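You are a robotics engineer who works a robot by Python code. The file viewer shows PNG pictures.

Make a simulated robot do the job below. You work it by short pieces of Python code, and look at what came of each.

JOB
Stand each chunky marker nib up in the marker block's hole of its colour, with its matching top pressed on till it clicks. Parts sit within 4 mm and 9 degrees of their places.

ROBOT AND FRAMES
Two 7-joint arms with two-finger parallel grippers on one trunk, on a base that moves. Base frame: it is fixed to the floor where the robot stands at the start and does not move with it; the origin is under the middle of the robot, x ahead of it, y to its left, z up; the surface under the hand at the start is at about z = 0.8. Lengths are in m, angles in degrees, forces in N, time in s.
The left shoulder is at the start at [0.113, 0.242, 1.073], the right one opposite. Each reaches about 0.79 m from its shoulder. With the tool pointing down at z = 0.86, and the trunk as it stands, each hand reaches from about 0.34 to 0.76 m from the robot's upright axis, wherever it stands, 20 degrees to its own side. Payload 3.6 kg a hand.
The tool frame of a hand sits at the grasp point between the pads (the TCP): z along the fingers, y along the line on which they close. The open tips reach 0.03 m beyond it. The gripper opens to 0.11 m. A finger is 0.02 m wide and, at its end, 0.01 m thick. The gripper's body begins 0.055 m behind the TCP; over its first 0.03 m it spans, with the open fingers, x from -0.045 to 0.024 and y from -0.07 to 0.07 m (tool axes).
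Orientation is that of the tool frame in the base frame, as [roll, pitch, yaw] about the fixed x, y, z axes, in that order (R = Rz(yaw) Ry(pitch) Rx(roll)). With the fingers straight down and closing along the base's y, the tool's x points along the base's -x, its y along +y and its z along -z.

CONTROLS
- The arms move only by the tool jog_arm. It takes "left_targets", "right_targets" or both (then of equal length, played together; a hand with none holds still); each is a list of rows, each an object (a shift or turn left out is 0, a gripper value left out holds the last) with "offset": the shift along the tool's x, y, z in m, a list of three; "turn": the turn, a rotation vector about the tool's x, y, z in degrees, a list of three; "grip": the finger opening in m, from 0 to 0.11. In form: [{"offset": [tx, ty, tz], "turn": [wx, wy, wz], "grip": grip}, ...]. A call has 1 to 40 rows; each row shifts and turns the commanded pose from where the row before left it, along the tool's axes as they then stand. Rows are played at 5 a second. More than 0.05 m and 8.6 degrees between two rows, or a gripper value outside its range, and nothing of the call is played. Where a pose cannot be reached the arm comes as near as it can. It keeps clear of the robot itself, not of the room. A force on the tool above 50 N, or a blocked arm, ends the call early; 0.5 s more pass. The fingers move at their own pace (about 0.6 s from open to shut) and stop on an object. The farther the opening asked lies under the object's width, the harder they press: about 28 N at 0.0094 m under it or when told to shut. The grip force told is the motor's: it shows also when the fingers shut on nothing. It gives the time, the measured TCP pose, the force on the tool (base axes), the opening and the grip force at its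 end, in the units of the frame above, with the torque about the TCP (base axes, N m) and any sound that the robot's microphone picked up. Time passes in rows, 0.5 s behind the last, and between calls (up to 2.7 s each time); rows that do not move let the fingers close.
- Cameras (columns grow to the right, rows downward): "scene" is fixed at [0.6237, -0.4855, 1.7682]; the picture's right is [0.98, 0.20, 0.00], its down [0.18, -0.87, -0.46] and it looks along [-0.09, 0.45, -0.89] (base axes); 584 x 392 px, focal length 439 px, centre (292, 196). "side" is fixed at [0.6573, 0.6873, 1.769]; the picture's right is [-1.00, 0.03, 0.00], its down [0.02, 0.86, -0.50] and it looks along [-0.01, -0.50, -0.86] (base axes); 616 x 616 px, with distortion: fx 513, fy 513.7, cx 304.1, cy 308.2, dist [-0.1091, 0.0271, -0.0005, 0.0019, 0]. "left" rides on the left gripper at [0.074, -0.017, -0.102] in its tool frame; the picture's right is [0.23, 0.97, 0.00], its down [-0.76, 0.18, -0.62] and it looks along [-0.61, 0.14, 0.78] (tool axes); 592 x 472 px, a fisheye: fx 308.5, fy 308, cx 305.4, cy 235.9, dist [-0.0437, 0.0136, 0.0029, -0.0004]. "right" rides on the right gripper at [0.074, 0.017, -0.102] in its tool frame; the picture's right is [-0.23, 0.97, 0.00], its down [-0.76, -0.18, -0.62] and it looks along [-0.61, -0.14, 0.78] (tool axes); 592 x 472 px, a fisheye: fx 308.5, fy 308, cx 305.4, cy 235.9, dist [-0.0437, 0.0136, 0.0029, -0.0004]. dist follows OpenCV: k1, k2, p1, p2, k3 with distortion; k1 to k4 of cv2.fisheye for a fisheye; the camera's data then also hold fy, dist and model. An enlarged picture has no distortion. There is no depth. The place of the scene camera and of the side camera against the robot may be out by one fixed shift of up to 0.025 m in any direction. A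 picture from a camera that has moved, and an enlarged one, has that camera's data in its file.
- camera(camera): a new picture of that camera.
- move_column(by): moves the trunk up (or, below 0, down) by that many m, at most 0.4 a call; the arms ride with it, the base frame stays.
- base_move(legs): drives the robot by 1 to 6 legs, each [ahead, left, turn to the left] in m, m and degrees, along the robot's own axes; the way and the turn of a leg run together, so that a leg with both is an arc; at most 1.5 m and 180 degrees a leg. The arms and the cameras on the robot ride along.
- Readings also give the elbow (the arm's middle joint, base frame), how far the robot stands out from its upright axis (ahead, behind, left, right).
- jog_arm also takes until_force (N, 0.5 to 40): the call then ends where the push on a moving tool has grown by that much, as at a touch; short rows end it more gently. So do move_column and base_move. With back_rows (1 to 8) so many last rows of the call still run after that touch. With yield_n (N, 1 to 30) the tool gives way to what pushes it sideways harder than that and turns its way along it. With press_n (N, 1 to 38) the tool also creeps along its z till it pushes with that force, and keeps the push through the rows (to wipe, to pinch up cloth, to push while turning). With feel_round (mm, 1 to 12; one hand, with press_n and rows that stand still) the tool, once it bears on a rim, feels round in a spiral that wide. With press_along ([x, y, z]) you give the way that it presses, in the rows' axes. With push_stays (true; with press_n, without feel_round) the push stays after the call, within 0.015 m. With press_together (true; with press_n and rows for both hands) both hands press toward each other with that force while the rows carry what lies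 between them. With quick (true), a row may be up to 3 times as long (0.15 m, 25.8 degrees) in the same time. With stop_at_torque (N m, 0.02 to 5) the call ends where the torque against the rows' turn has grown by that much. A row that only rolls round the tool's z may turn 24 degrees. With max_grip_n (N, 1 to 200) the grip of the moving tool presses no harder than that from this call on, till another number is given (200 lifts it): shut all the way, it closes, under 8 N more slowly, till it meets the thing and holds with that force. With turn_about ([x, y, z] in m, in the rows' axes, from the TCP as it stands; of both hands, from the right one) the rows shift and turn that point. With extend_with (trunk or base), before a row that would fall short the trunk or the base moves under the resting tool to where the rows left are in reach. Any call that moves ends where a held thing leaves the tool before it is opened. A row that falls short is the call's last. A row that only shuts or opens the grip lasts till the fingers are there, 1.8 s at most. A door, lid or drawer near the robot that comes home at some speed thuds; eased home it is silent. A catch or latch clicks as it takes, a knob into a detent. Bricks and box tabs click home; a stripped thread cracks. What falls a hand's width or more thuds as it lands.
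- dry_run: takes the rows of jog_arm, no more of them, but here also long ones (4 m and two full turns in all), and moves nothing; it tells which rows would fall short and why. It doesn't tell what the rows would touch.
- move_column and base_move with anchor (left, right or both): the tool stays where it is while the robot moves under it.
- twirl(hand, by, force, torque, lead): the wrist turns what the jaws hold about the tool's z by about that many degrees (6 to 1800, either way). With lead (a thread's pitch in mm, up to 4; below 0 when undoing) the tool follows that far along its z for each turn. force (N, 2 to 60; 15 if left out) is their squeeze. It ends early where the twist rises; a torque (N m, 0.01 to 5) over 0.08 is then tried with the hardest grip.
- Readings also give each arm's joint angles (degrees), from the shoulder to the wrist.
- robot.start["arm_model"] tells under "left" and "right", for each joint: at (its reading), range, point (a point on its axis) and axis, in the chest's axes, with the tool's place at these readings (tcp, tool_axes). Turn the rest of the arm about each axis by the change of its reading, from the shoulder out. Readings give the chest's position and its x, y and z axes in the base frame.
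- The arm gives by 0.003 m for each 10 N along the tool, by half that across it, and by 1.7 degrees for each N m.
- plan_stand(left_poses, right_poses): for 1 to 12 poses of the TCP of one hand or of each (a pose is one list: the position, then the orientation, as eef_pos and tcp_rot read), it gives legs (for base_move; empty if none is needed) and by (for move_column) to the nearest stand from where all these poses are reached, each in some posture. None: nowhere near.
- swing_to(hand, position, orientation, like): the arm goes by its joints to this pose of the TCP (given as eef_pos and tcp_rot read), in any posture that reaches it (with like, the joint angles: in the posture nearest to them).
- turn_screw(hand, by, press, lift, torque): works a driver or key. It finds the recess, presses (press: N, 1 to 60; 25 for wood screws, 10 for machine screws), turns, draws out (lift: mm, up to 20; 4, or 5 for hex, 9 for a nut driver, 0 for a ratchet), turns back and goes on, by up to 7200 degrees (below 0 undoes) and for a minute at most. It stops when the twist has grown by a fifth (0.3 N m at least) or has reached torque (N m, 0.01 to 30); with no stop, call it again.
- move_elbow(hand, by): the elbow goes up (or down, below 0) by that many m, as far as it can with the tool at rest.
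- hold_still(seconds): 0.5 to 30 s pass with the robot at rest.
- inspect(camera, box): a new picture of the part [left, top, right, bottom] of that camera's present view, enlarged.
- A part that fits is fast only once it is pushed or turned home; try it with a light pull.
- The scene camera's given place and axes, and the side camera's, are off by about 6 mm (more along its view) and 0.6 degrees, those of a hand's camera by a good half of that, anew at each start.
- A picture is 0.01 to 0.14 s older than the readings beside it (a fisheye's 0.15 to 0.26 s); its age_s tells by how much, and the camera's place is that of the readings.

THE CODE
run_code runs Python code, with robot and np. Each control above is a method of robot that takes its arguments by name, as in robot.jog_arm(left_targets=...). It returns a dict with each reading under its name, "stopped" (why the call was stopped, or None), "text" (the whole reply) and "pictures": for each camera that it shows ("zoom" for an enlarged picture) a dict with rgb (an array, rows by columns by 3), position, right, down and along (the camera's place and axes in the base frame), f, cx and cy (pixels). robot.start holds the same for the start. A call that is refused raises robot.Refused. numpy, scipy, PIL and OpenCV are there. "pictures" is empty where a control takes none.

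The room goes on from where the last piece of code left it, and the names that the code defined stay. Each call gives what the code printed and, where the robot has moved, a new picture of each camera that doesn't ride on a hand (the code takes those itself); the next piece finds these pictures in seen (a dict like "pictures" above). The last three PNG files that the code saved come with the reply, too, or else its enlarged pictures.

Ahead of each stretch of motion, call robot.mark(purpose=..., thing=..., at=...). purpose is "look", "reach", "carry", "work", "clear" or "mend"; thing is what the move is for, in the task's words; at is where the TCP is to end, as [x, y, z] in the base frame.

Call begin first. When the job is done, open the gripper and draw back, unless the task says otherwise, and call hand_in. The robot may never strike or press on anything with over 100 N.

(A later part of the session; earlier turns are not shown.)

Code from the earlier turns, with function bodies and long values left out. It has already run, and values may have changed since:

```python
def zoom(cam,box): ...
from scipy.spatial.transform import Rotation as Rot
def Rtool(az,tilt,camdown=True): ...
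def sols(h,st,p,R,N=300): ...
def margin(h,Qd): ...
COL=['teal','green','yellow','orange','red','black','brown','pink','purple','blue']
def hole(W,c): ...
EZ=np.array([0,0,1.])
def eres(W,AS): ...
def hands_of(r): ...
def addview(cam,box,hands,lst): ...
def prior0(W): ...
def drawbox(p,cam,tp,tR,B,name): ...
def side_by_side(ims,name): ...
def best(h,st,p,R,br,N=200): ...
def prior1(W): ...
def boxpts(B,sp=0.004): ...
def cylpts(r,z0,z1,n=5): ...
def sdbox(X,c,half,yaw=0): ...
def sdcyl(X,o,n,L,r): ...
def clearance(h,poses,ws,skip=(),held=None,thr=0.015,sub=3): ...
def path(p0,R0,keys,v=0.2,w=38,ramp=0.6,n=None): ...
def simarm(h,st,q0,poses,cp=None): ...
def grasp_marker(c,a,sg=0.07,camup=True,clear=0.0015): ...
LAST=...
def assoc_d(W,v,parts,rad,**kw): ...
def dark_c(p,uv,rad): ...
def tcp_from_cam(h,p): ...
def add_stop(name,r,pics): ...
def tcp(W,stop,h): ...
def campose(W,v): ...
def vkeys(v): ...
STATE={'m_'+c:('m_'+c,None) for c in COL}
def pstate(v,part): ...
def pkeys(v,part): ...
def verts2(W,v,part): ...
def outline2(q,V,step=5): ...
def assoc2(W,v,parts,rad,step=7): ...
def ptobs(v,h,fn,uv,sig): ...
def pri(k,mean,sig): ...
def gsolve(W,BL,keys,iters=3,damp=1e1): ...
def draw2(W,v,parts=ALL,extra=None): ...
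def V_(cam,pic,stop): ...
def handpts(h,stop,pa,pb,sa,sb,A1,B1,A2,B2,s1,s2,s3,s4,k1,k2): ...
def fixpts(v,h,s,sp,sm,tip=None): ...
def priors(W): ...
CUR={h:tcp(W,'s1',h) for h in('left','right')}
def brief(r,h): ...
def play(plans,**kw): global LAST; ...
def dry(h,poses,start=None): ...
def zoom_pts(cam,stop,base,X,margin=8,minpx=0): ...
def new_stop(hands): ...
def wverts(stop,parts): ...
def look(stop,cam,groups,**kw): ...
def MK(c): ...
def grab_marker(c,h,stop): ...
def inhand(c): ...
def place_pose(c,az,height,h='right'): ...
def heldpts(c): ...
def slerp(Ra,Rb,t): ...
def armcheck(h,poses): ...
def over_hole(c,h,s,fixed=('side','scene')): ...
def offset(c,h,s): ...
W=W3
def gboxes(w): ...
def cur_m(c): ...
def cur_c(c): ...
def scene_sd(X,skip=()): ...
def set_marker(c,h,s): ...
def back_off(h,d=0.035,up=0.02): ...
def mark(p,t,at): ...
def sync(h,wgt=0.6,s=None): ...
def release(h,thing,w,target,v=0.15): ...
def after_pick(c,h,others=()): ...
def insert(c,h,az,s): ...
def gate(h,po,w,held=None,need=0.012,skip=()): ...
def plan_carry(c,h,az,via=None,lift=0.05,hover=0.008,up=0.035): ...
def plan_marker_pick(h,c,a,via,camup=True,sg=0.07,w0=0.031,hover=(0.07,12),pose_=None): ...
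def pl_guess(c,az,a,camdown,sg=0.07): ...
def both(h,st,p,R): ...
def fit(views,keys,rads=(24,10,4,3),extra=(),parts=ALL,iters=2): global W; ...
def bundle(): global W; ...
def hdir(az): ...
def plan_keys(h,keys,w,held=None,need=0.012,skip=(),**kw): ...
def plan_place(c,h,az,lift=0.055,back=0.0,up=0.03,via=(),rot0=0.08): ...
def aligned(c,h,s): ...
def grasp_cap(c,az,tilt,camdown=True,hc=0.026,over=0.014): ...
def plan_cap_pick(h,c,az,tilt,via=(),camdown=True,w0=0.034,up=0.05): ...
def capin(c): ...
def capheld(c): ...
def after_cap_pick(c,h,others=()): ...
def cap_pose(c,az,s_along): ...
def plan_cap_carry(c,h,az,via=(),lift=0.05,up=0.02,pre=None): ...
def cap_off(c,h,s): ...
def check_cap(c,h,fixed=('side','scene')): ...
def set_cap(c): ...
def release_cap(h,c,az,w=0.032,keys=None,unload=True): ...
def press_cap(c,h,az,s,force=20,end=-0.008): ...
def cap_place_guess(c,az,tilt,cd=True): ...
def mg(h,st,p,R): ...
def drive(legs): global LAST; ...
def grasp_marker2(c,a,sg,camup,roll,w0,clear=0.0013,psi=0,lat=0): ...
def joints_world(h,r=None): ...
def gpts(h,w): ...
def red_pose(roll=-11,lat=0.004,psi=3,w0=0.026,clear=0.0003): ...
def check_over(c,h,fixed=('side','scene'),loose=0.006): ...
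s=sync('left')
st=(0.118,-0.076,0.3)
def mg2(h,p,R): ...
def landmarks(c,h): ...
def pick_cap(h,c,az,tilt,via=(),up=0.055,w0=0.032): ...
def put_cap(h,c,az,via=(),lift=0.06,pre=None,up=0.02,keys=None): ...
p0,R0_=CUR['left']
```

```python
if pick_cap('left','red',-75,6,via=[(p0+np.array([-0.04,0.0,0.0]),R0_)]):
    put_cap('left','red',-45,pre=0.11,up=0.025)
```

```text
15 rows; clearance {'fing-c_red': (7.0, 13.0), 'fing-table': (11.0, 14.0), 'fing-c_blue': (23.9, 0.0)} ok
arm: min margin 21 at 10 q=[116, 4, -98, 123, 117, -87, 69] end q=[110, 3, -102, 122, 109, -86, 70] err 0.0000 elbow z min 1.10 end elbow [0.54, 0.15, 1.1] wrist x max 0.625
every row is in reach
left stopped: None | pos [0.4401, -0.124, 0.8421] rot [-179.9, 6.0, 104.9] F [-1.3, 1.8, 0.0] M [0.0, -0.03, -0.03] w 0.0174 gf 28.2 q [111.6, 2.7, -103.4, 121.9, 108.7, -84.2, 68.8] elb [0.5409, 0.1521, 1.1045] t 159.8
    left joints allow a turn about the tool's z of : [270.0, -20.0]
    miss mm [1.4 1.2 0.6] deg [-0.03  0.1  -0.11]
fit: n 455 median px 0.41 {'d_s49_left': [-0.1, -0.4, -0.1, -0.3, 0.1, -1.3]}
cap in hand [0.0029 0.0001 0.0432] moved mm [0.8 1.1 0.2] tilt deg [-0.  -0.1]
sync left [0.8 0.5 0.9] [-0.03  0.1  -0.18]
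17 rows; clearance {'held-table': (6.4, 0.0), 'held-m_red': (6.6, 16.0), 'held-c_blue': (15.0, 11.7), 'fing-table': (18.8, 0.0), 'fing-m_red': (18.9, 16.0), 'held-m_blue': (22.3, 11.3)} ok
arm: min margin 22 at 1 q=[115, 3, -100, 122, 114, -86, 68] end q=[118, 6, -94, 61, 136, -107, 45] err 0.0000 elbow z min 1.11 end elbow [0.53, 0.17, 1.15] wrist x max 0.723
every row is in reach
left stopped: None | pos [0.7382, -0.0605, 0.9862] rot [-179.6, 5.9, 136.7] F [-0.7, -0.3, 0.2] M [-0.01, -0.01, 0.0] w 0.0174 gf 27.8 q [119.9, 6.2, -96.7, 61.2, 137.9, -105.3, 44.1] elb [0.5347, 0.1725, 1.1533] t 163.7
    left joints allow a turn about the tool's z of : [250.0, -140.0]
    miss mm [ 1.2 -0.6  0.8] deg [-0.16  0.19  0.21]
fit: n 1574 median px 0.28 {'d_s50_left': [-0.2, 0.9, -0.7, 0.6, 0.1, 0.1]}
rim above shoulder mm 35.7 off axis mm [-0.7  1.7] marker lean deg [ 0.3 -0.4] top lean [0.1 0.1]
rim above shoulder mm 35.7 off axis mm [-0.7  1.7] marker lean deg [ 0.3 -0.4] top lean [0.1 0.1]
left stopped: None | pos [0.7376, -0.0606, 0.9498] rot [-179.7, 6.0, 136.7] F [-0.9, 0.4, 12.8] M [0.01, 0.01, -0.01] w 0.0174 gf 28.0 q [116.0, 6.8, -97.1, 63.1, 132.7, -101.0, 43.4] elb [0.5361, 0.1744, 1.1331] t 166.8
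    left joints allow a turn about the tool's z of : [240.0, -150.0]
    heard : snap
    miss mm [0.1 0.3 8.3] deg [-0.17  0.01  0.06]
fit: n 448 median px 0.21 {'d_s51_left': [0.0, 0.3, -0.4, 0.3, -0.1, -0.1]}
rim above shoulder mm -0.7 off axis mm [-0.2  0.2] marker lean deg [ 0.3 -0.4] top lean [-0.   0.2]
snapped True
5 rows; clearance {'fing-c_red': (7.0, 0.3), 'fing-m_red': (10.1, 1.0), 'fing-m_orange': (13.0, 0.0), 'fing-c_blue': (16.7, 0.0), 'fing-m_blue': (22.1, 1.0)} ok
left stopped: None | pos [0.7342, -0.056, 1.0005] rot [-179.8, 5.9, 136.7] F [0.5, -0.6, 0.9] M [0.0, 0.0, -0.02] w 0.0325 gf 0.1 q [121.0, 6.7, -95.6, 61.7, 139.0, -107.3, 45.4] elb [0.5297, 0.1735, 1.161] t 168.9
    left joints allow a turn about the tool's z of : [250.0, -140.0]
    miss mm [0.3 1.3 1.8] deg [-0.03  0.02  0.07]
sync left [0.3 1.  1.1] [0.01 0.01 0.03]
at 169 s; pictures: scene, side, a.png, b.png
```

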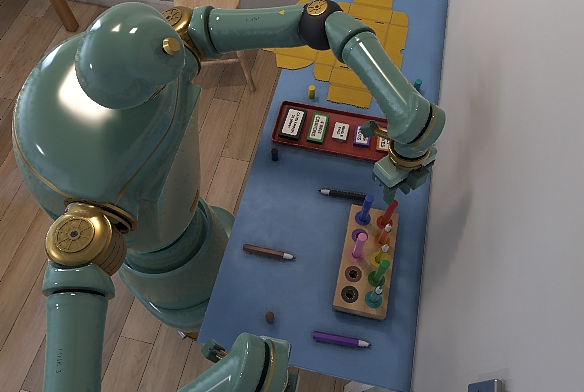

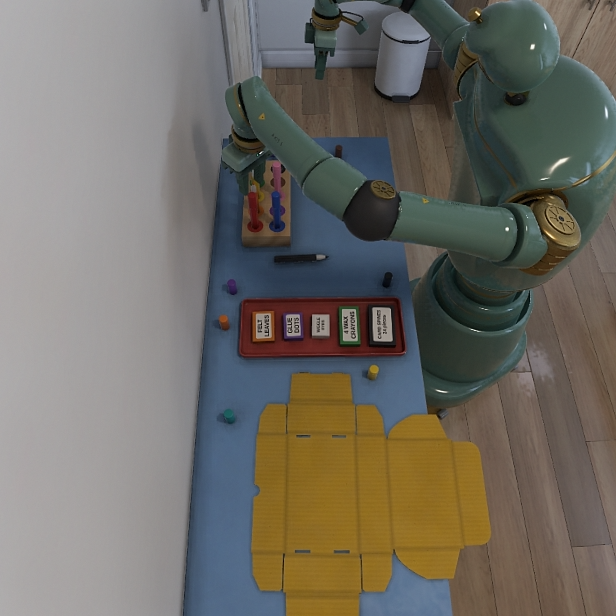

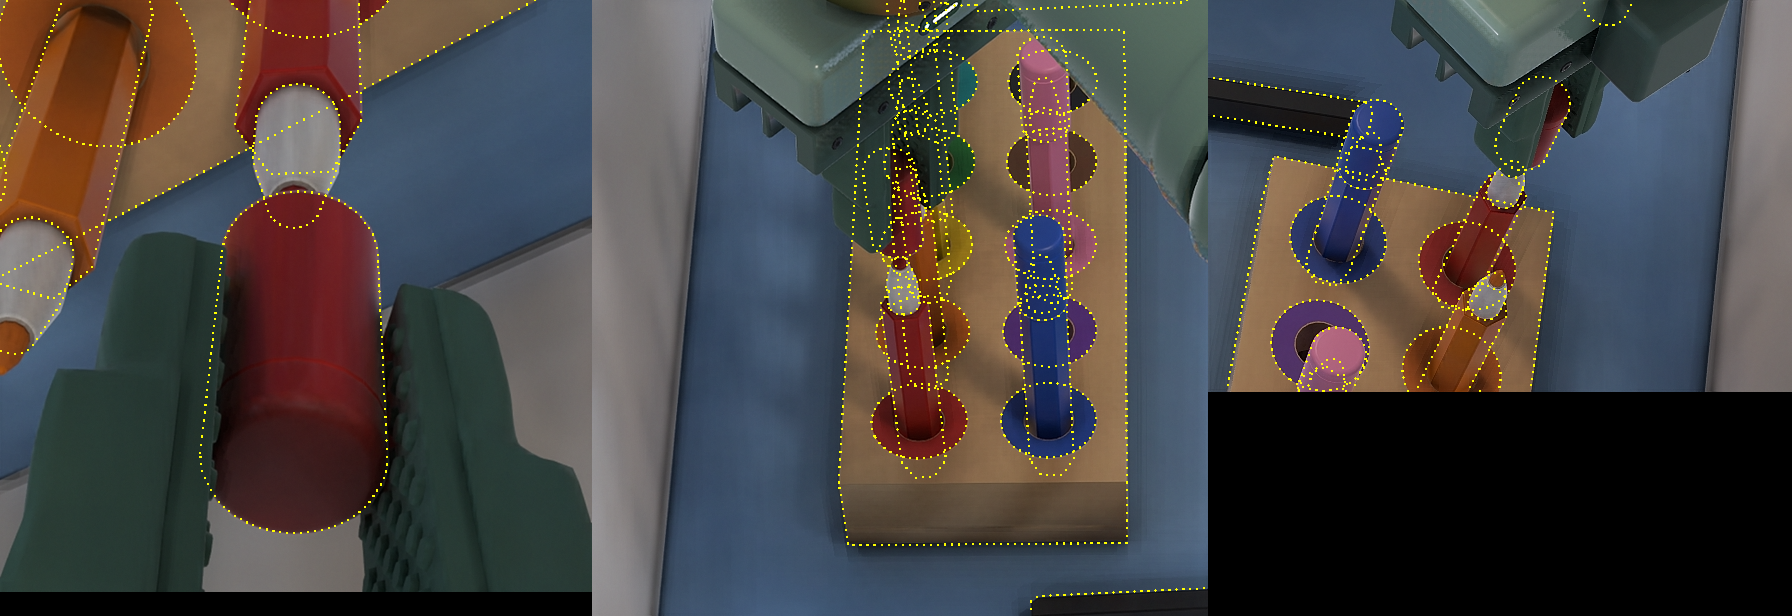

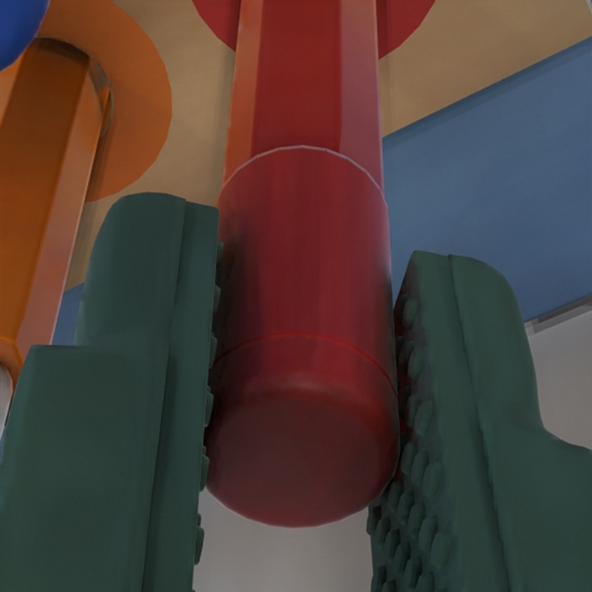

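```python
p0,R0_=CUR['left']
if pick_cap('left','orange',-12,26,via=[(p0+np.array([0.0,0.05,0.0]),slerp(R0_,Rtool(-12,26),0.25))]):
    put_cap('left','orange',-25,pre=0.11,up=0.025)
```

```text
15 rows; clearance {'fing-c_orange': (7.0, 12.0), 'fing-tray': (8.2, 14.0), 'fing-table': (8.9, 14.0), 'fing-wall': (23.3, 10.3)} ok
arm: min margin 27 at 0 q=[121, 9, -96, 65, 137, -106, 47] end q=[102, 43, -98, 84, 93, -68, 53] err 0.0000 elbow z min 1.06 end elbow [0.48, 0.36, 1.06] wrist x max 0.717
every row is in reach
left stopped: None | pos [0.792, 0.1777, 0.8403] rot [-180.0, 26.1, 168.0] F [0.6, 0.0, 0.2] M [-0.01, -0.02, -0.01] w 0.0167 gf 28.4 q [104.8, 42.8, -101.3, 84.0, 94.3, -65.9, 52.5] elb [0.476, 0.3552, 1.0698] t 173.0
    left joints allow a turn about the tool's z of : [220.0, -120.0]
    miss mm [-0.1 -0.1  0.3] deg [-0.02 -0.1   0.  ]
fit: n 246 median px 0.56 {'d_s53_left': [-0.4, -0.1, -0.1, 0.0, 0.2, -0.4]}
cap in hand [ 0.0106 -0.0001  0.04  ] moved mm [-1.3 -0.5  0.3] tilt deg [ 0. -0.]
sync left [-0.3 -0.6  0.4] [-0.03 -0.11 -0.06]
17 rows; clearance {'held-m_orange': (6.6, 16.0), 'held-table': (6.9, 0.0), 'fing-tray': (12.4, 0.0), 'held-c_red': (13.9, 11.7), 'fing-m_orange': (15.3, 16.0), 'fing-table': (16.1, 0.0), 'held-tray': (17.0, 0.0), 'fing-c_red': (17.9, 16.0), 'held-m_red': (20.8, 11.7), 'fing-m_red': (24.0, 16.0), 'fing-wall': (24.9, 0.0)} ok
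arm: min margin 33 at 15 q=[121, 10, -97, 82, 111, -83, 73] end q=[121, 10, -97, 82, 110, -83, 73] err 0.0000 elbow z min 1.07 end elbow [0.53, 0.19, 1.16] wrist x max 0.710
every row is in reach
left stopped: None | pos [0.7285, -0.1042, 0.9813] rot [-179.9, 25.8, 155.1] F [1.0, 0.2, 0.6] M [0.0, 0.0, 0.01] w 0.0167 gf 27.7 q [121.7, 10.0, -98.5, 82.2, 111.1, -81.9, 72.9] elb [0.529, 0.1957, 1.1625] t 176.7
    left joints allow a turn about the tool's z of : [250.0, -130.0]
    miss mm [-1.4 -1.2 -1. ] deg [ 0.07  0.29 -0.01]
fit: n 1483 median px 0.17 {'d_s54_left': [0.8, -0.3, 1.2, -0.7, -1.3, -0.1]}
rim above shoulder mm 36.2 off axis mm [-0.3 -2. ] marker lean deg [-0.2 -0. ] top lean [ 0.1 -0.1]
rim above shoulder mm 36.2 off axis mm [-0.3 -2. ] marker lean deg [-0.2 -0. ] top lean [ 0.1 -0.1]
left stopped: None | pos [0.7304, -0.1007, 0.9485] rot [-179.7, 26.6, 155.3] F [-0.6, 1.2, 19.3] M [-0.06, -0.03, -0.05] w 0.0167 gf 27.6 q [117.9, 10.8, -100.0, 84.0, 105.1, -78.3, 73.7] elb [0.5361, 0.1965, 1.14] t 179.8
    left joints allow a turn about the tool's z of : [250.0, -130.0]
    heard : snap
    miss mm [0.5 1.8 9.7] deg [-0.43 -0.37  0.09]
fit: n 437 median px 0.15 {'d_s55_left': [0.0, 0.3, -0.9, 0.6, 0.2, -0.9]}
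rim above shoulder mm 0.0 off axis mm [-0.2  0.8] marker lean deg [-0.2 -0. ] top lean [-0.3  0.3]
snapped True
5 rows; clearance {'fing-c_red': (-0.1, 0.0), 'fing-m_red': (5.1, 0.0), 'fing-c_orange': (6.9, 0.7), 'fing-m_yellow': (8.9, 0.0), 'fing-m_orange': (10.1, 1.0), 'fing-c_pink': (22.0, 0.3)} BAD {'fing-c_red': (-0.1, 0.0)}
NOT RUN every row is in reach
at 180 s; pictures: scene, side, a.png, b.png
```

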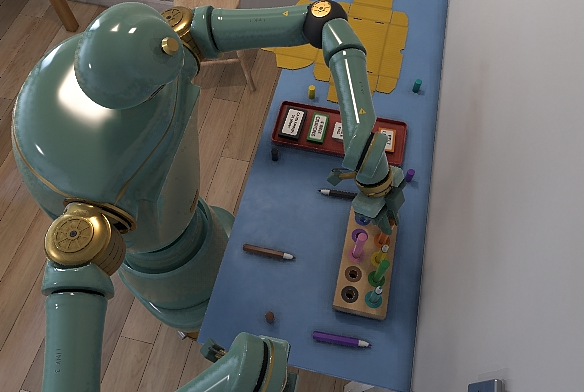

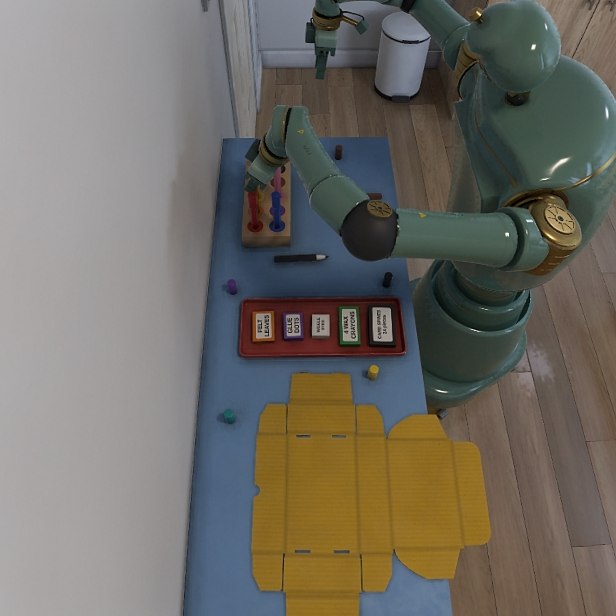

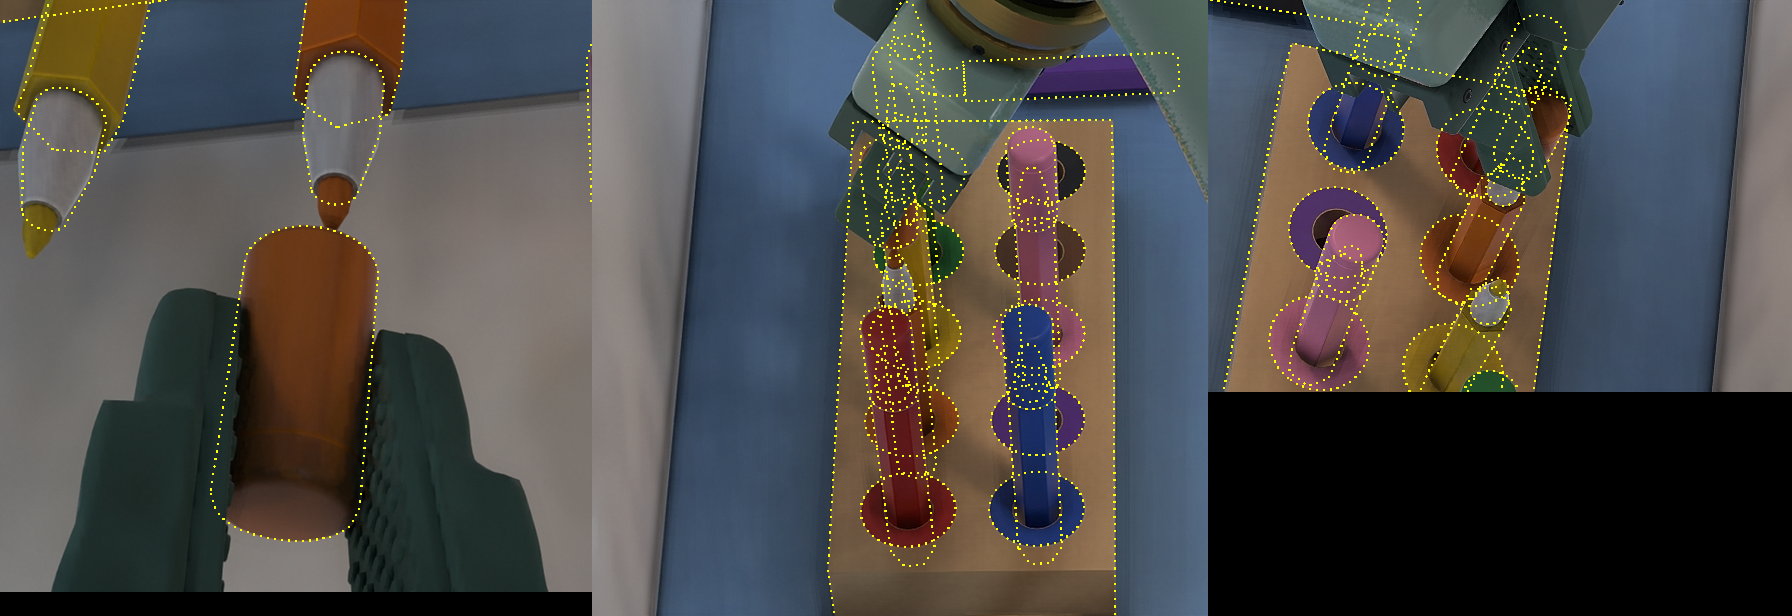

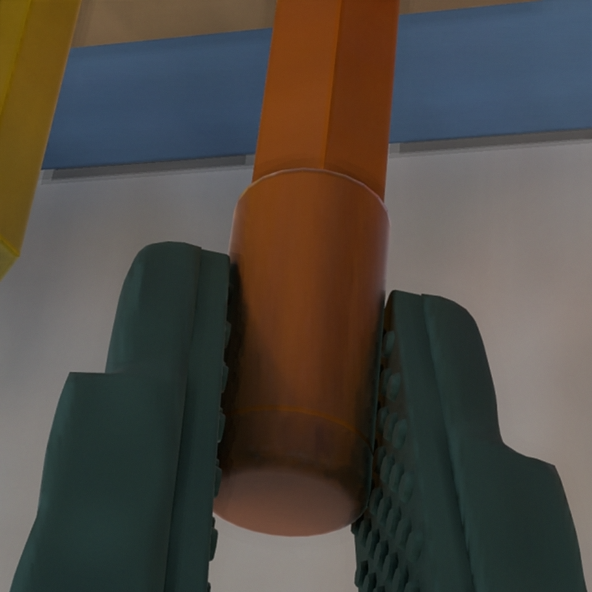

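```python
p0,R0_=cap_pose('orange',-25,-0.0005)
r=release_cap('left','orange',-25,w=0.025,keys=[(p0+np.array([-0.008,0.003,0.05]),R0_,dict(v=0.15,ramp=0.4))])
if r:
    sync('left'); p0,R0_=CUR['left']
    for az,t in ((-80,25),(-100,25)):
        po,gr,ok=plan_cap_pick('left','yellow',az,t,via=[(p0+np.array([-0.04,0.10,0.0]),slerp(R0_,Rtool(az,t),0.25))],w0=0.032,up=0.055)
    for az in (-15,-30,-45,-60,-75):
        for t in (25,):
            R=Rtool(az,t); p=hole(W,'yellow')+EZ*(0.067+0.026)-R[:,2]*0.016; print(az,clearance('left',[(p,R)],0.025,thr=0.012,skip=('m_yellow',)),mg2('left',p+0.05*EZ,R))
    for az in (-30,-45,-60,-75):
        for t in (30,38):
            R=Rtool(az,t); p=hole(W,'teal')+EZ*(0.067+0.026)-R[:,2]*0.016; print('teal',az,t,clearance('left',[(p,R)],0.025,thr=0.012,skip=('m_teal',)),mg2('left',p+0.05*EZ,R))
```

```text
5 rows; clearance {'fing-c_orange': (3.3, 1.7), 'fing-c_red': (3.4, 0.0), 'fing-m_orange': (6.6, 0.0), 'fing-m_red': (7.7, 0.0), 'fing-m_yellow': (12.3, 0.0)} ok
left stopped: None | pos [0.7224, -0.0998, 0.9961] rot [-179.9, 26.2, 155.1] F [-0.1, -0.3, 0.2] M [0.0, 0.0, -0.03] w 0.0247 gf 0.1 q [123.0, 11.3, -97.5, 84.2, 112.3, -83.4, 74.0] elb [0.5258, 0.1997, 1.1703] t 181.8
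    left joints allow a turn about the tool's z of : [250.0, -130.0]
    miss mm [ 0.5 -0.3 -0.2] deg [-0.1  -0.08 -0.02]
sync left [-0.2 -0.1 -0.3] [-0.09 -0.06  0.01]
20 rows; clearance {'fing-c_yellow': (7.0, 18.3), 'fing-table': (9.0, 19.0), 'fing-tray': (10.3, 17.3), 'fing-c_blue': (20.7, 2.3), 'fing-c_red': (21.5, 0.3), 'fing-c_orange': (24.9, 0.0)} ok
arm: min margin 16 at 10 q=[109, 81, -89, 128, 126, -83, 1] end q=[101, 97, -99, 123, 127, -77, -39] err 0.0000 elbow z min 1.07 end elbow [0.22, 0.48, 1.07] wrist x max 0.644
every row is in reach
20 rows; clearance {'fing-c_yellow': (7.0, 18.3), 'fing-table': (9.0, 19.0), 'fing-tray': (11.5, 17.3), 'fing-c_blue': (20.7, 2.3), 'fing-c_red': (21.5, 0.0), 'fing-c_orange': (25.0, 0.0)} ok
arm: min margin 21 at 14 q=[100, 92, -88, 119, 143, -97, -47] end q=[96, 91, -93, 117, 135, -87, -55] err 0.0000 elbow z min 1.07 end elbow [0.25, 0.48, 1.07] wrist x max 0.644
every row is in reach
-15 {'fing-c_orange': (6.5, 0.0), 'fing-c_green': (10.2, 0.0), 'fing-m_orange': (11.4, 0.0)} 21
-30 {'fing-c_orange': (3.4, 0.0), 'fing-c_green': (7.5, 0.0), 'fing-m_orange': (8.4, 0.0), 'fing-m_green': (10.6, 0.0)} 25
-45 {'fing-c_orange': (5.6, 0.0), 'fing-c_green': (9.3, 0.0), 'fing-c_pink': (10.5, 0.0), 'fing-m_orange': (11.4, 0.0)} 27
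-60 {'fing-c_pink': (8.5, 0.0), 'fing-c_orange': (11.7, 0.0)} 27
-75 {'fing-c_pink': (11.6, 0.0)} 26
teal -30 30 {'fing-c_green': (3.3, 0.0), 'fing-m_green': (7.9, 0.0)} 9
teal -30 38 {'fing-c_green': (3.2, 0.0), 'fing-m_green': (7.0, 0.0)} 14
teal -45 30 {'fing-c_green': (4.1, 0.0), 'fing-m_green': (9.7, 0.0)} 12
teal -45 38 {'fing-c_green': (0.9, 0.0), 'fing-m_green': (7.3, 0.0)} 18
teal -60 30 {'fing-c_green': (9.3, 0.0)} 13
teal -60 38 {'fing-c_green': (5.6, 0.0)} 19
teal -75 30 {} 11
teal -75 38 {'fing-c_green': (9.5, 0.0)} 18
at 182 s; pictures: scene, side
```

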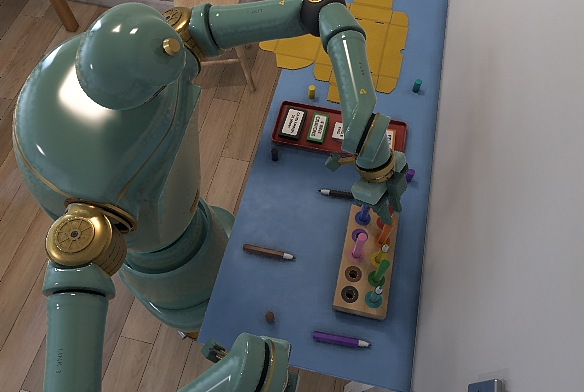

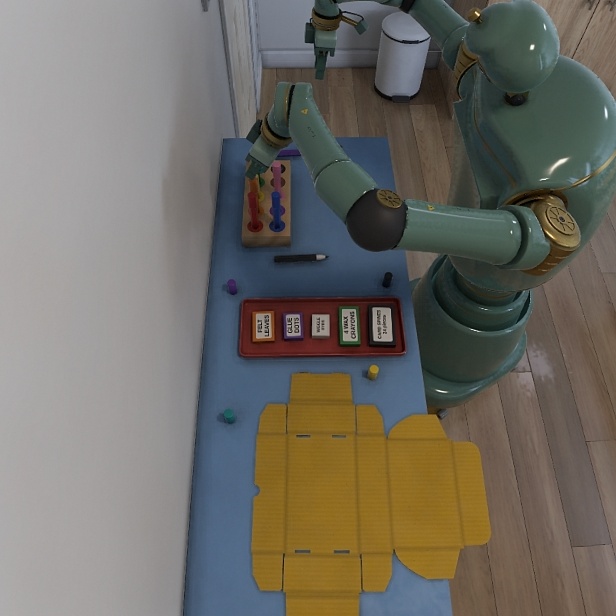

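```python
def put_cap(h,c,az,via=(),lift=0.06,pre=None,up=0.02,keys=None,w=0.026):
    pz,Rz_=cap_pose(c,az,0); C=clearance(h,[(pz,Rz_)],w,thr=0.012,skip=('m_'+c,)); print('seated',C)
    if C and min(v[0] for v in C.values())<3: print('TOO TIGHT'); return False
    po,ok=plan_cap_carry(c,h,az,via=via,lift=lift,pre=pre,up=up)
    if not ok: print('CARRY NOT RUN'); return False
    mark('carry',c+' top',po[-1][0]); r=play({h:(po,None)})
    if r['stopped']: return False
    s,vs,(z,lat)=check_cap(c,h)
    if lat>0.004 or z<0.031: print('OFF'); return False
    s,r,done=press_cap(c,h,az,s); print('snapped',done)
    if not done: return False
    p0,R0_=cap_pose(c,az,-0.0005)
    r=release_cap(h,c,az,w=w,keys=[(p0-hdir(az)*0.008+0.052*EZ,R0_,dict(v=0.15,ramp=0.4))]+(keys or []))
    if r: sync(h)
    return r is not None
if pick_cap('left','yellow',-90,25,via=[(p0+np.array([-0.04,0.10,0.0]),slerp(R0_,Rtool(-90,25),0.25))]):
    put_cap('left','yellow',-75,pre=0.17,up=0.027)
```

```text
20 rows; clearance {'fing-c_yellow': (7.0, 18.3), 'fing-table': (9.0, 19.0), 'fing-tray': (14.7, 17.3), 'fing-c_blue': (20.7, 2.3), 'fing-c_red': (21.5, 0.3), 'fing-c_orange': (24.9, 0.0)} ok
arm: min margin 19 at 10 q=[107, 80, -87, 125, 130, -85, -7] end q=[98, 94, -96, 120, 132, -82, -47] err 0.0000 elbow z min 1.07 end elbow [0.23, 0.48, 1.07] wrist x max 0.644
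every row is in reach
left stopped: None | pos [0.5006, 0.3027, 0.8403] rot [179.9, 25.1, 90.0] F [0.5, 0.5, -0.3] M [0.01, -0.01, 0.0] w 0.0172 gf 28.6 q [96.5, 94.5, -94.0, 119.7, 131.9, -81.8, -47.9] elb [0.2334, 0.477, 1.0711] t 186.6
    left joints allow a turn about the tool's z of : [120.0, -220.0]
    miss mm [1.  0.9 0.2] deg [-0.1  -0.09  0.04]
fit: n 73 median px 0.39 {'d_s57_left': [-0.0, 0.0, 0.0, 0.0, 0.0, -0.0]}
cap in hand [ 0.0093 -0.0001  0.0396] moved mm [-1.2  1.  -0.4] tilt deg [ 0. -0.]
sync left [0.9 0.7 0.3] [-0.07 -0.1   0.04]
seated {'fing-c_pink': (11.1, 0.0)}
23 rows; clearance {'held-m_yellow': (6.6, 22.0), 'held-table': (7.9, 0.0), 'fing-m_yellow': (14.6, 22.0), 'held-c_orange': (14.8, 17.3), 'fing-tray': (15.3, 0.0), 'fing-table': (16.3, 0.0), 'held-c_blue': (18.5, 15.3), 'held-tray': (20.4, 0.0), 'fing-c_orange': (22.1, 17.7), 'held-m_orange': (22.2, 17.3), 'fing-c_pink': (22.6, 22.0)} ok
arm: min margin 21 at 5 q=[104, 82, -83, 123, 138, -92, -19] end q=[111, 4, -84, 63, 126, -88, 9] err 0.0000 elbow z min 1.07 end elbow [0.54, 0.16, 1.11] wrist x max 0.714
every row is in reach
left stopped: None | pos [0.7362, -0.1419, 0.982] rot [179.5, 25.0, 104.7] F [-0.4, -1.2, 0.1] M [-0.04, 0.03, -0.02] w 0.0172 gf 28.1 q [113.6, 4.9, -88.6, 63.3, 128.2, -85.0, 7.1] elb [0.5381, 0.1622, 1.1216] t 191.5
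    left joints allow a turn about the tool's z of : [190.0, -180.0]
    miss mm [ 1.2  1.3 -0.2] deg [ 0.16 -0.34  0.08]
fit: n 1571 median px 0.22 {'d_s58_left': [-0.7, -0.5, -0.5, -0.6, 0.8, -1.1]}
rim above shoulder mm 35.1 off axis mm [0.8 1.4] marker lean deg [ 0.  -0.4] top lean [-0.3 -0.1]
rim above shoulder mm 35.1 off axis mm [0.8 1.4] marker lean deg [ 0.  -0.4] top lean [-0.3 -0.1]
left stopped: None | pos [0.7342, -0.1428, 0.9464] rot [179.9, 25.6, 104.8] F [0.8, 0.7, 18.6] M [-0.14, -0.11, 0.0] w 0.0172 gf 28.2 q [109.6, 5.7, -89.1, 65.2, 123.9, -81.1, 6.2] elb [0.5388, 0.1678, 1.1017] t 194.5
    left joints allow a turn about the tool's z of : [180.0, -190.0]
    heard : snap
    miss mm [-0.7  1.1  8.3] deg [-0.52 -0.15  0.01]
fit: n 544 median px 0.23 {'d_s59_left': [0.1, -0.7, -0.8, 0.3, -0.0, 0.3]}
rim above shoulder mm -0.4 off axis mm [-0.4  0.7] marker lean deg [ 0.  -0.4] top lean [-0.2  0.5]
snapped True
5 rows; clearance {'fing-c_yellow': (4.0, 0.0), 'fing-m_yellow': (7.2, 1.0), 'fing-c_pink': (10.8, 0.0), 'fing-c_orange': (14.7, 0.0), 'fing-m_pink': (14.7, 0.0), 'fing-c_green': (19.8, 0.0), 'fing-m_orange': (20.4, 0.0), 'fing-m_green': (23.0, 0.0)} ok
left stopped: None | pos [0.7345, -0.1345, 0.9954] rot [-179.9, 25.3, 105.1] F [0.0, 0.6, 0.0] M [-0.01, 0.03, -0.01] w 0.0261 gf 0.0 q [115.2, 6.3, -88.3, 64.4, 130.7, -86.4, 7.7] elb [0.5384, 0.17, 1.1315] t 196.5
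    left joints allow a turn about the tool's z of : [190.0, -180.0]
    miss mm [ 1.7  1.7 -2.2] deg [-0.28  0.1   0.22]
sync left [ 1.1  1.2 -1.7] [-0.28  0.17  0.13]
at 197 s; pictures: scene, side, a.png, b.png
```

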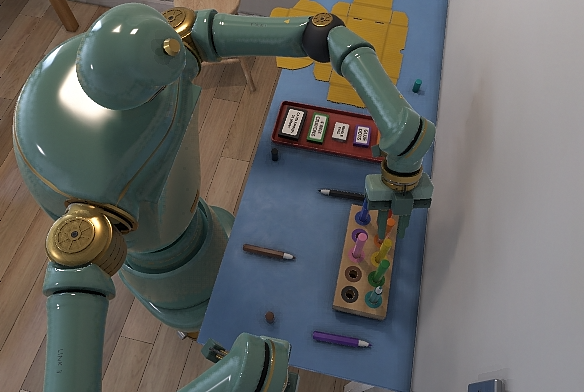

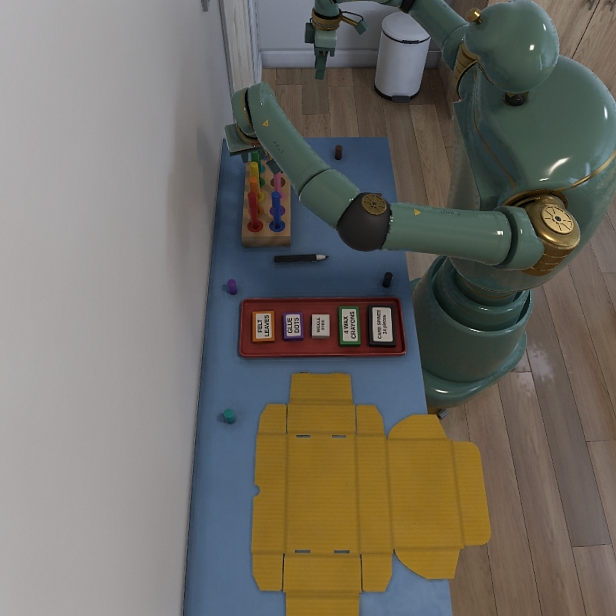

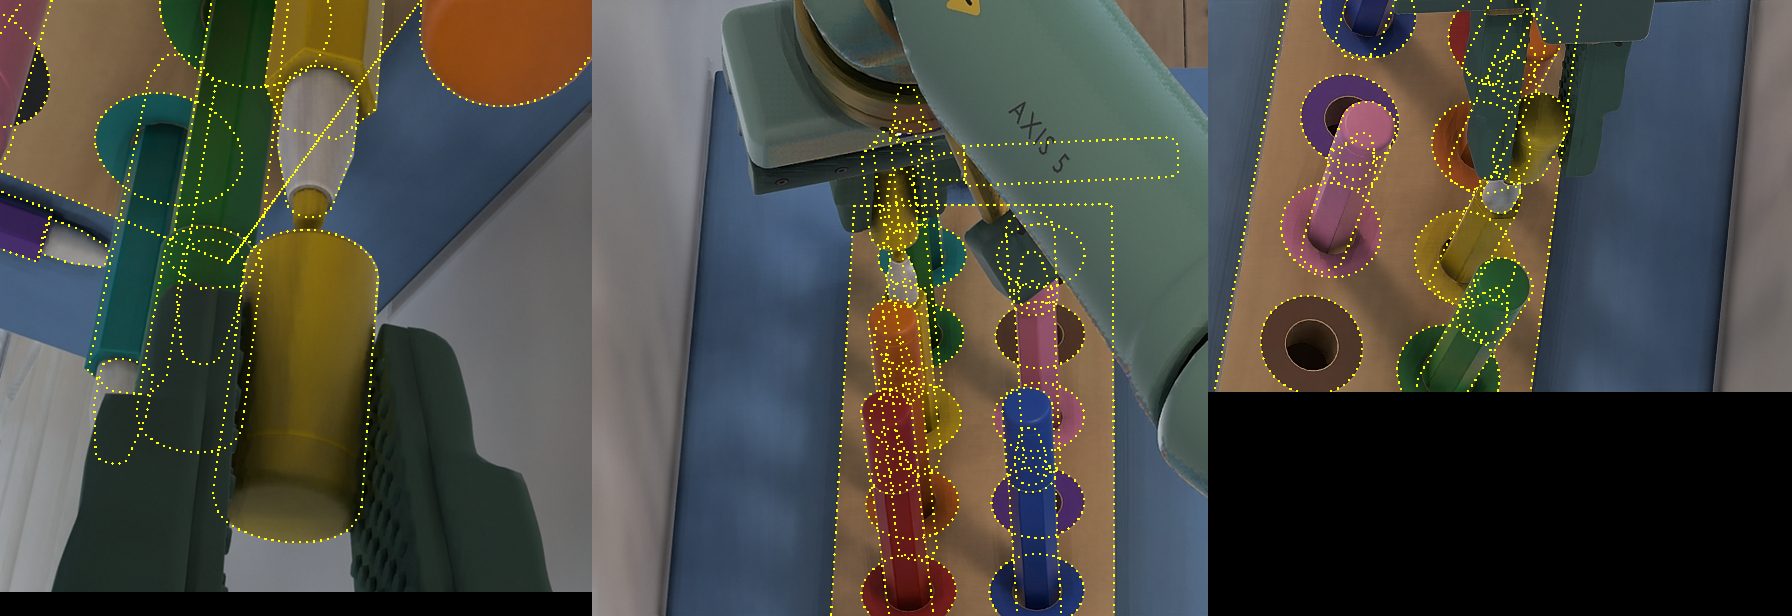

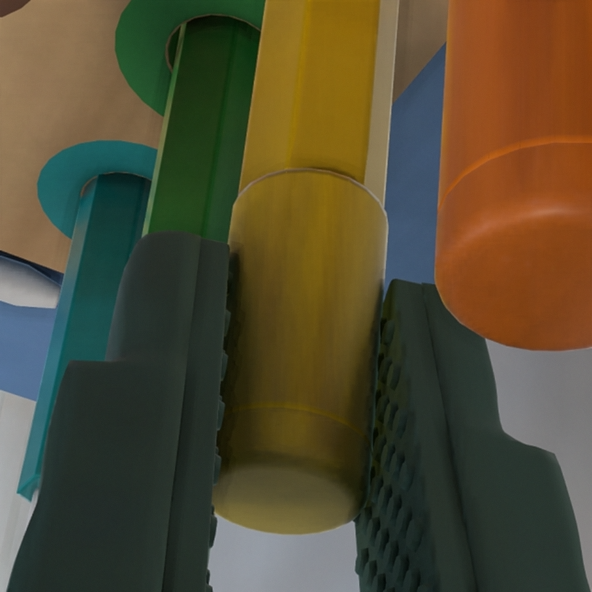

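```python
p0,R0_=CUR['left']
if pick_cap('left','teal',-45,35,via=[(p0+np.array([0.0,0.14,0.0]),slerp(R0_,Rtool(-45,35),0.3))]):
    put_cap('left','teal',-68,pre=0.26,up=0.027)
```

```text
21 rows; clearance {'fing-c_teal': (7.0, 18.3), 'fing-table': (8.7, 20.0), 'fing-c_red': (22.1, 2.3), 'fing-c_orange': (22.3, 1.0)} ok
arm: min margin 30 at 15 q=[96, 59, -80, 58, 134, -79, -31] end q=[89, 58, -78, 55, 134, -73, -37] err 0.0000 elbow z min 1.03 end elbow [0.41, 0.41, 1.03] wrist x max 0.712
every row is in reach
left stopped: None | pos [0.7718, 0.3857, 0.8396] rot [-179.7, 34.8, 135.4] F [1.0, 0.2, 0.4] M [0.02, 0.0, 0.02] w 0.0174 gf 28.3 q [89.6, 58.3, -79.2, 55.7, 134.0, -73.2, -36.7] elb [0.4104, 0.4184, 1.0288] t 201.6
    left joints allow a turn about the tool's z of : [140.0, -220.0]
    miss mm [-1.2  0.2  0.9] deg [-0.03  0.32  0.23]
fit: n 674 median px 0.69 {'d_s61_left': [-0.3, -0.0, -0.0, 0.5, 0.2, -1.3]}
cap in hand [ 0.0136 -0.0001  0.0387] moved mm [-1.  -1.4 -0.2] tilt deg [0. 0.]
sync left [-1.8 -0.1  1.1] [0.02 0.35 0.1 ]
seated {'fing-c_green': (8.1, 0.0)}
27 rows; clearance {'held-m_teal': (6.6, 26.0), 'held-table': (7.6, 0.0), 'held-c_green': (12.7, 21.7), 'held-c_yellow': (15.1, 20.0), 'fing-m_teal': (15.1, 26.0), 'fing-table': (16.6, 0.0), 'held-c_orange': (17.8, 18.0), 'held-m_green': (19.4, 21.7), 'held-c_red': (20.5, 16.0), 'fing-c_green': (21.8, 21.7), 'held-m_yellow': (22.3, 19.7), 'fing-c_yellow': (24.8, 19.7), 'held-m_orange': (24.9, 18.0)} ok
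arm: min margin 18 at 25 q=[111, -5, -86, 58, 116, -72, 15] end q=[111, -5, -87, 59, 116, -72, 15] err 0.0000 elbow z min 1.03 end elbow [0.54, 0.11, 1.11] wrist x max 0.707
every row is in reach
left stopped: None | pos [0.7312, -0.2311, 0.9811] rot [-179.9, 35.0, 112.5] F [0.3, -0.4, -0.1] M [-0.01, -0.01, -0.01] w 0.0174 gf 27.4 q [112.5, -4.2, -90.0, 59.8, 118.3, -68.7, 14.4] elb [0.536, 0.1132, 1.1171] t 207.4
    left joints allow a turn about the tool's z of : [190.0, -180.0]
    miss mm [-1.2 -0.2 -0.6] deg [-0.13 -0.21  0.12]
fit: n 1154 median px 0.23 {'d_s62_left': [-0.4, 0.3, -0.2, 0.7, 0.5, -0.6]}
rim above shoulder mm 34.6 off axis mm [-1.1 -0.6] marker lean deg [-0.4  0.3] top lean [-0.2  0. ]
rim above shoulder mm 34.6 off axis mm [-1.1 -0.6] marker lean deg [-0.4  0.3] top lean [-0.2  0. ]
left stopped: None | pos [0.7309, -0.2291, 0.9463] rot [-179.5, 35.2, 112.7] F [-0.4, 1.4, 16.1] M [0.02, -0.02, 0.0] w 0.0174 gf 28.0 q [108.5, -3.8, -90.9, 60.4, 114.5, -65.4, 13.3] elb [0.5373, 0.1154, 1.0949] t 210.3
    left joints allow a turn about the tool's z of : [190.0, -180.0]
    heard : snap
    miss mm [-0.5  1.3  8.6] deg [-0.43  0.02  0.09]
fit: n 132 median px 0.19 {'d_s63_left': [0.2, 0.6, -0.7, 0.8, -0.4, -0.4]}
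rim above shoulder mm 0.4 off axis mm [-0.3  0.8] marker lean deg [-0.4  0.3] top lean [-0.   0.4]
snapped True
5 rows; clearance {'fing-c_teal': (3.8, 0.0), 'fing-m_teal': (6.9, 0.3), 'fing-c_green': (7.1, 0.0), 'fing-m_green': (13.5, 0.0)} ok
left stopped: None | pos [0.7279, -0.2236, 0.9975] rot [-179.4, 34.9, 112.7] F [0.0, 0.6, -0.2] M [0.01, -0.01, 0.04] w 0.0266 gf 0.1 q [114.8, -2.8, -89.5, 61.1, 120.8, -70.5, 15.3] elb [0.5354, 0.1215, 1.127] t 212.4
    left joints allow a turn about the tool's z of : [190.0, -180.0]
    miss mm [-0.4 -0.6  0.3] deg [-0.18  0.21  0.03]
sync left [-0.8 -1.3  1.1] [-0.11  0.2   0.06]
at 212 s; pictures: scene, side, a.png, b.png
```

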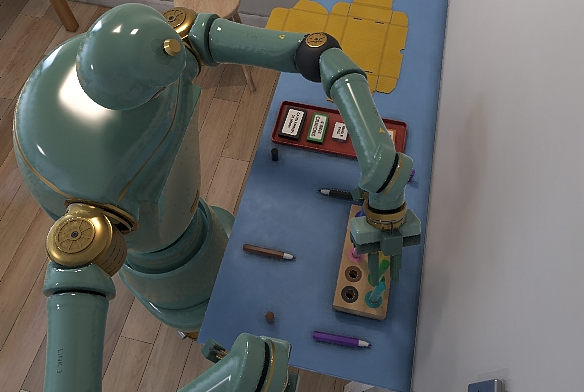

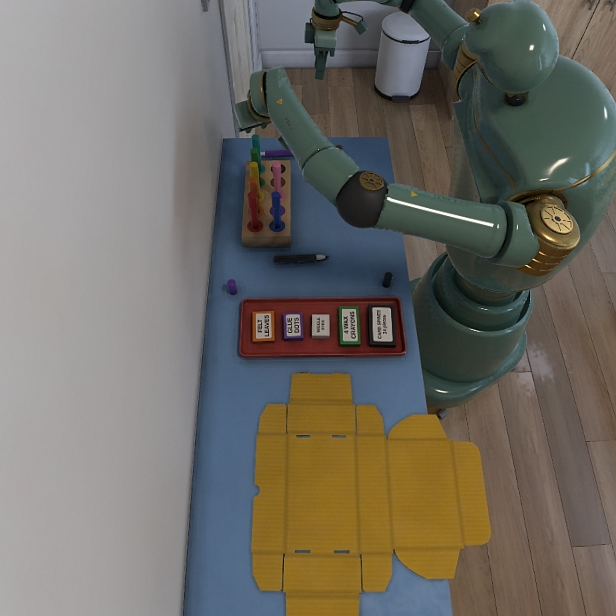

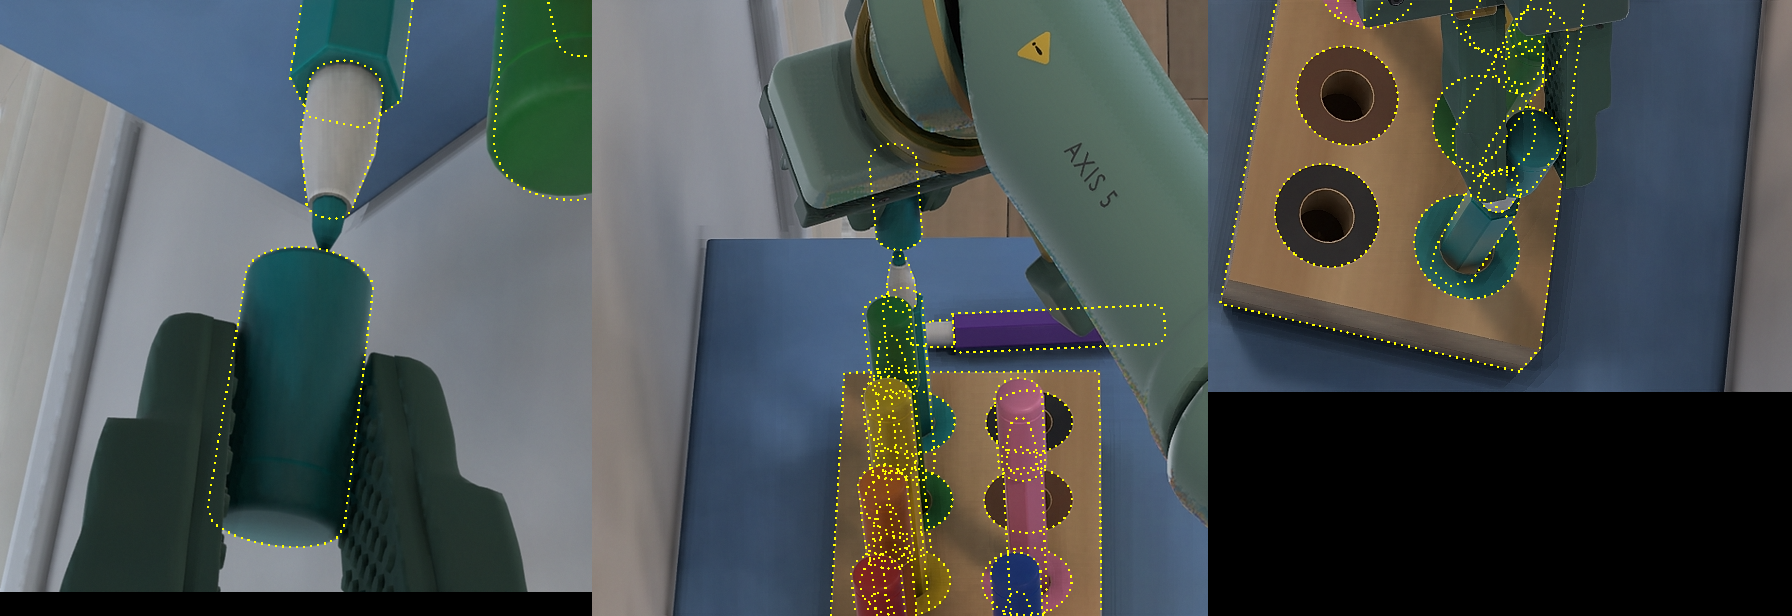

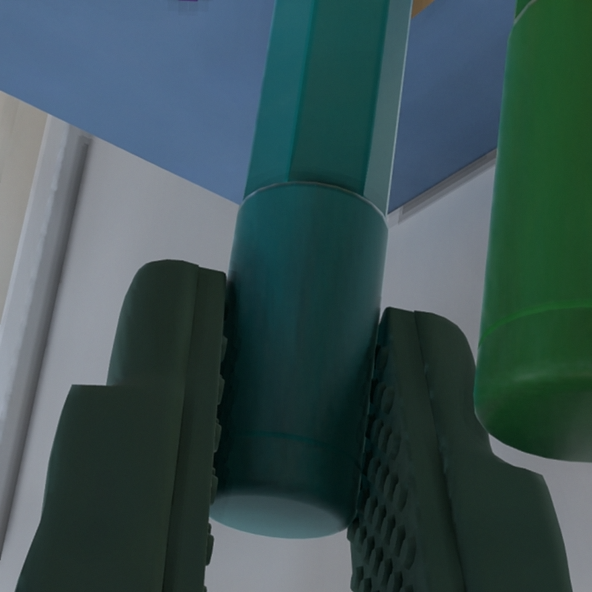

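```python
p0,R0_=CUR['left']
if pick_cap('left','purple',-50,27,via=[(p0+np.array([0.015,0.21,0.003]),slerp(R0_,Rtool(-50,27),0.6))]):
    s=sync('right')
    po,gr,ok=plan_marker_pick('right','purple',20,[],hover=(0.07,10),pose_=grasp_marker('purple',20,sg=0.073,clear=0.0014))
```

```text
17 rows; clearance {'fing-c_purple': (7.0, 13.7), 'fing-table': (8.9, 16.0), 'fing-tray': (17.6, 16.0), 'body-wall': (19.8, 12.0), 'fing-c_red': (21.2, 5.7), 'fing-c_green': (24.3, 1.0)} ok
arm: min margin 21 at 0 q=[115, -2, -90, 62, 120, -70, 16] end q=[101, 37, -96, 79, 110, -64, 8] err 0.0000 elbow z min 1.05 end elbow [0.5, 0.33, 1.05] wrist x max 0.726
every row is in reach
left stopped: None | pos [0.7833, 0.0943, 0.8403] rot [179.8, 27.0, 129.7] F [0.1, -0.1, 1.0] M [0.03, -0.03, 0.03] w 0.0174 gf 27.7 q [101.0, 36.5, -96.0, 78.4, 110.4, -63.9, 7.2] elb [0.4931, 0.3292, 1.0552] t 216.7
    left joints allow a turn about the tool's z of : [180.0, -190.0]
    miss mm [ 1.9 -0.1  0.4] deg [ 0.11 -0.14 -0.21]
fit: n 568 median px 0.75 {'d_s65_left': [-1.0, -0.3, -0.2, 1.1, -0.2, -1.3]}
cap in hand [0.0116 0.0001 0.0394] moved mm [-1.3  1.3  0.1] tilt deg [-0.  0.]
sync left [ 0.5 -0.2  0.4] [ 0.15 -0.13 -0.26]
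sync right [0.3 0.4 0.5] [ 0. -0.  0.]
15 rows; clearance {'fing-table': (1.3, 12.0), 'fing-m_purple': (6.8, 10.7), 'body-wall': (12.9, 11.0), 'body-c_teal': (22.6, 8.0), 'body-m_teal': (22.8, 12.0)} ok
arm: min margin 21 at 0 q=[103, 74, -68, 115, 143, -132, 89] end q=[94, 30, -81, 61, 139, -134, 79] err 0.0000 elbow z min 1.03 end elbow [0.51, -0.45, 1.03] wrist x max 0.774
every row is in reach
at 217 s; pictures: scene, side, a.png
```

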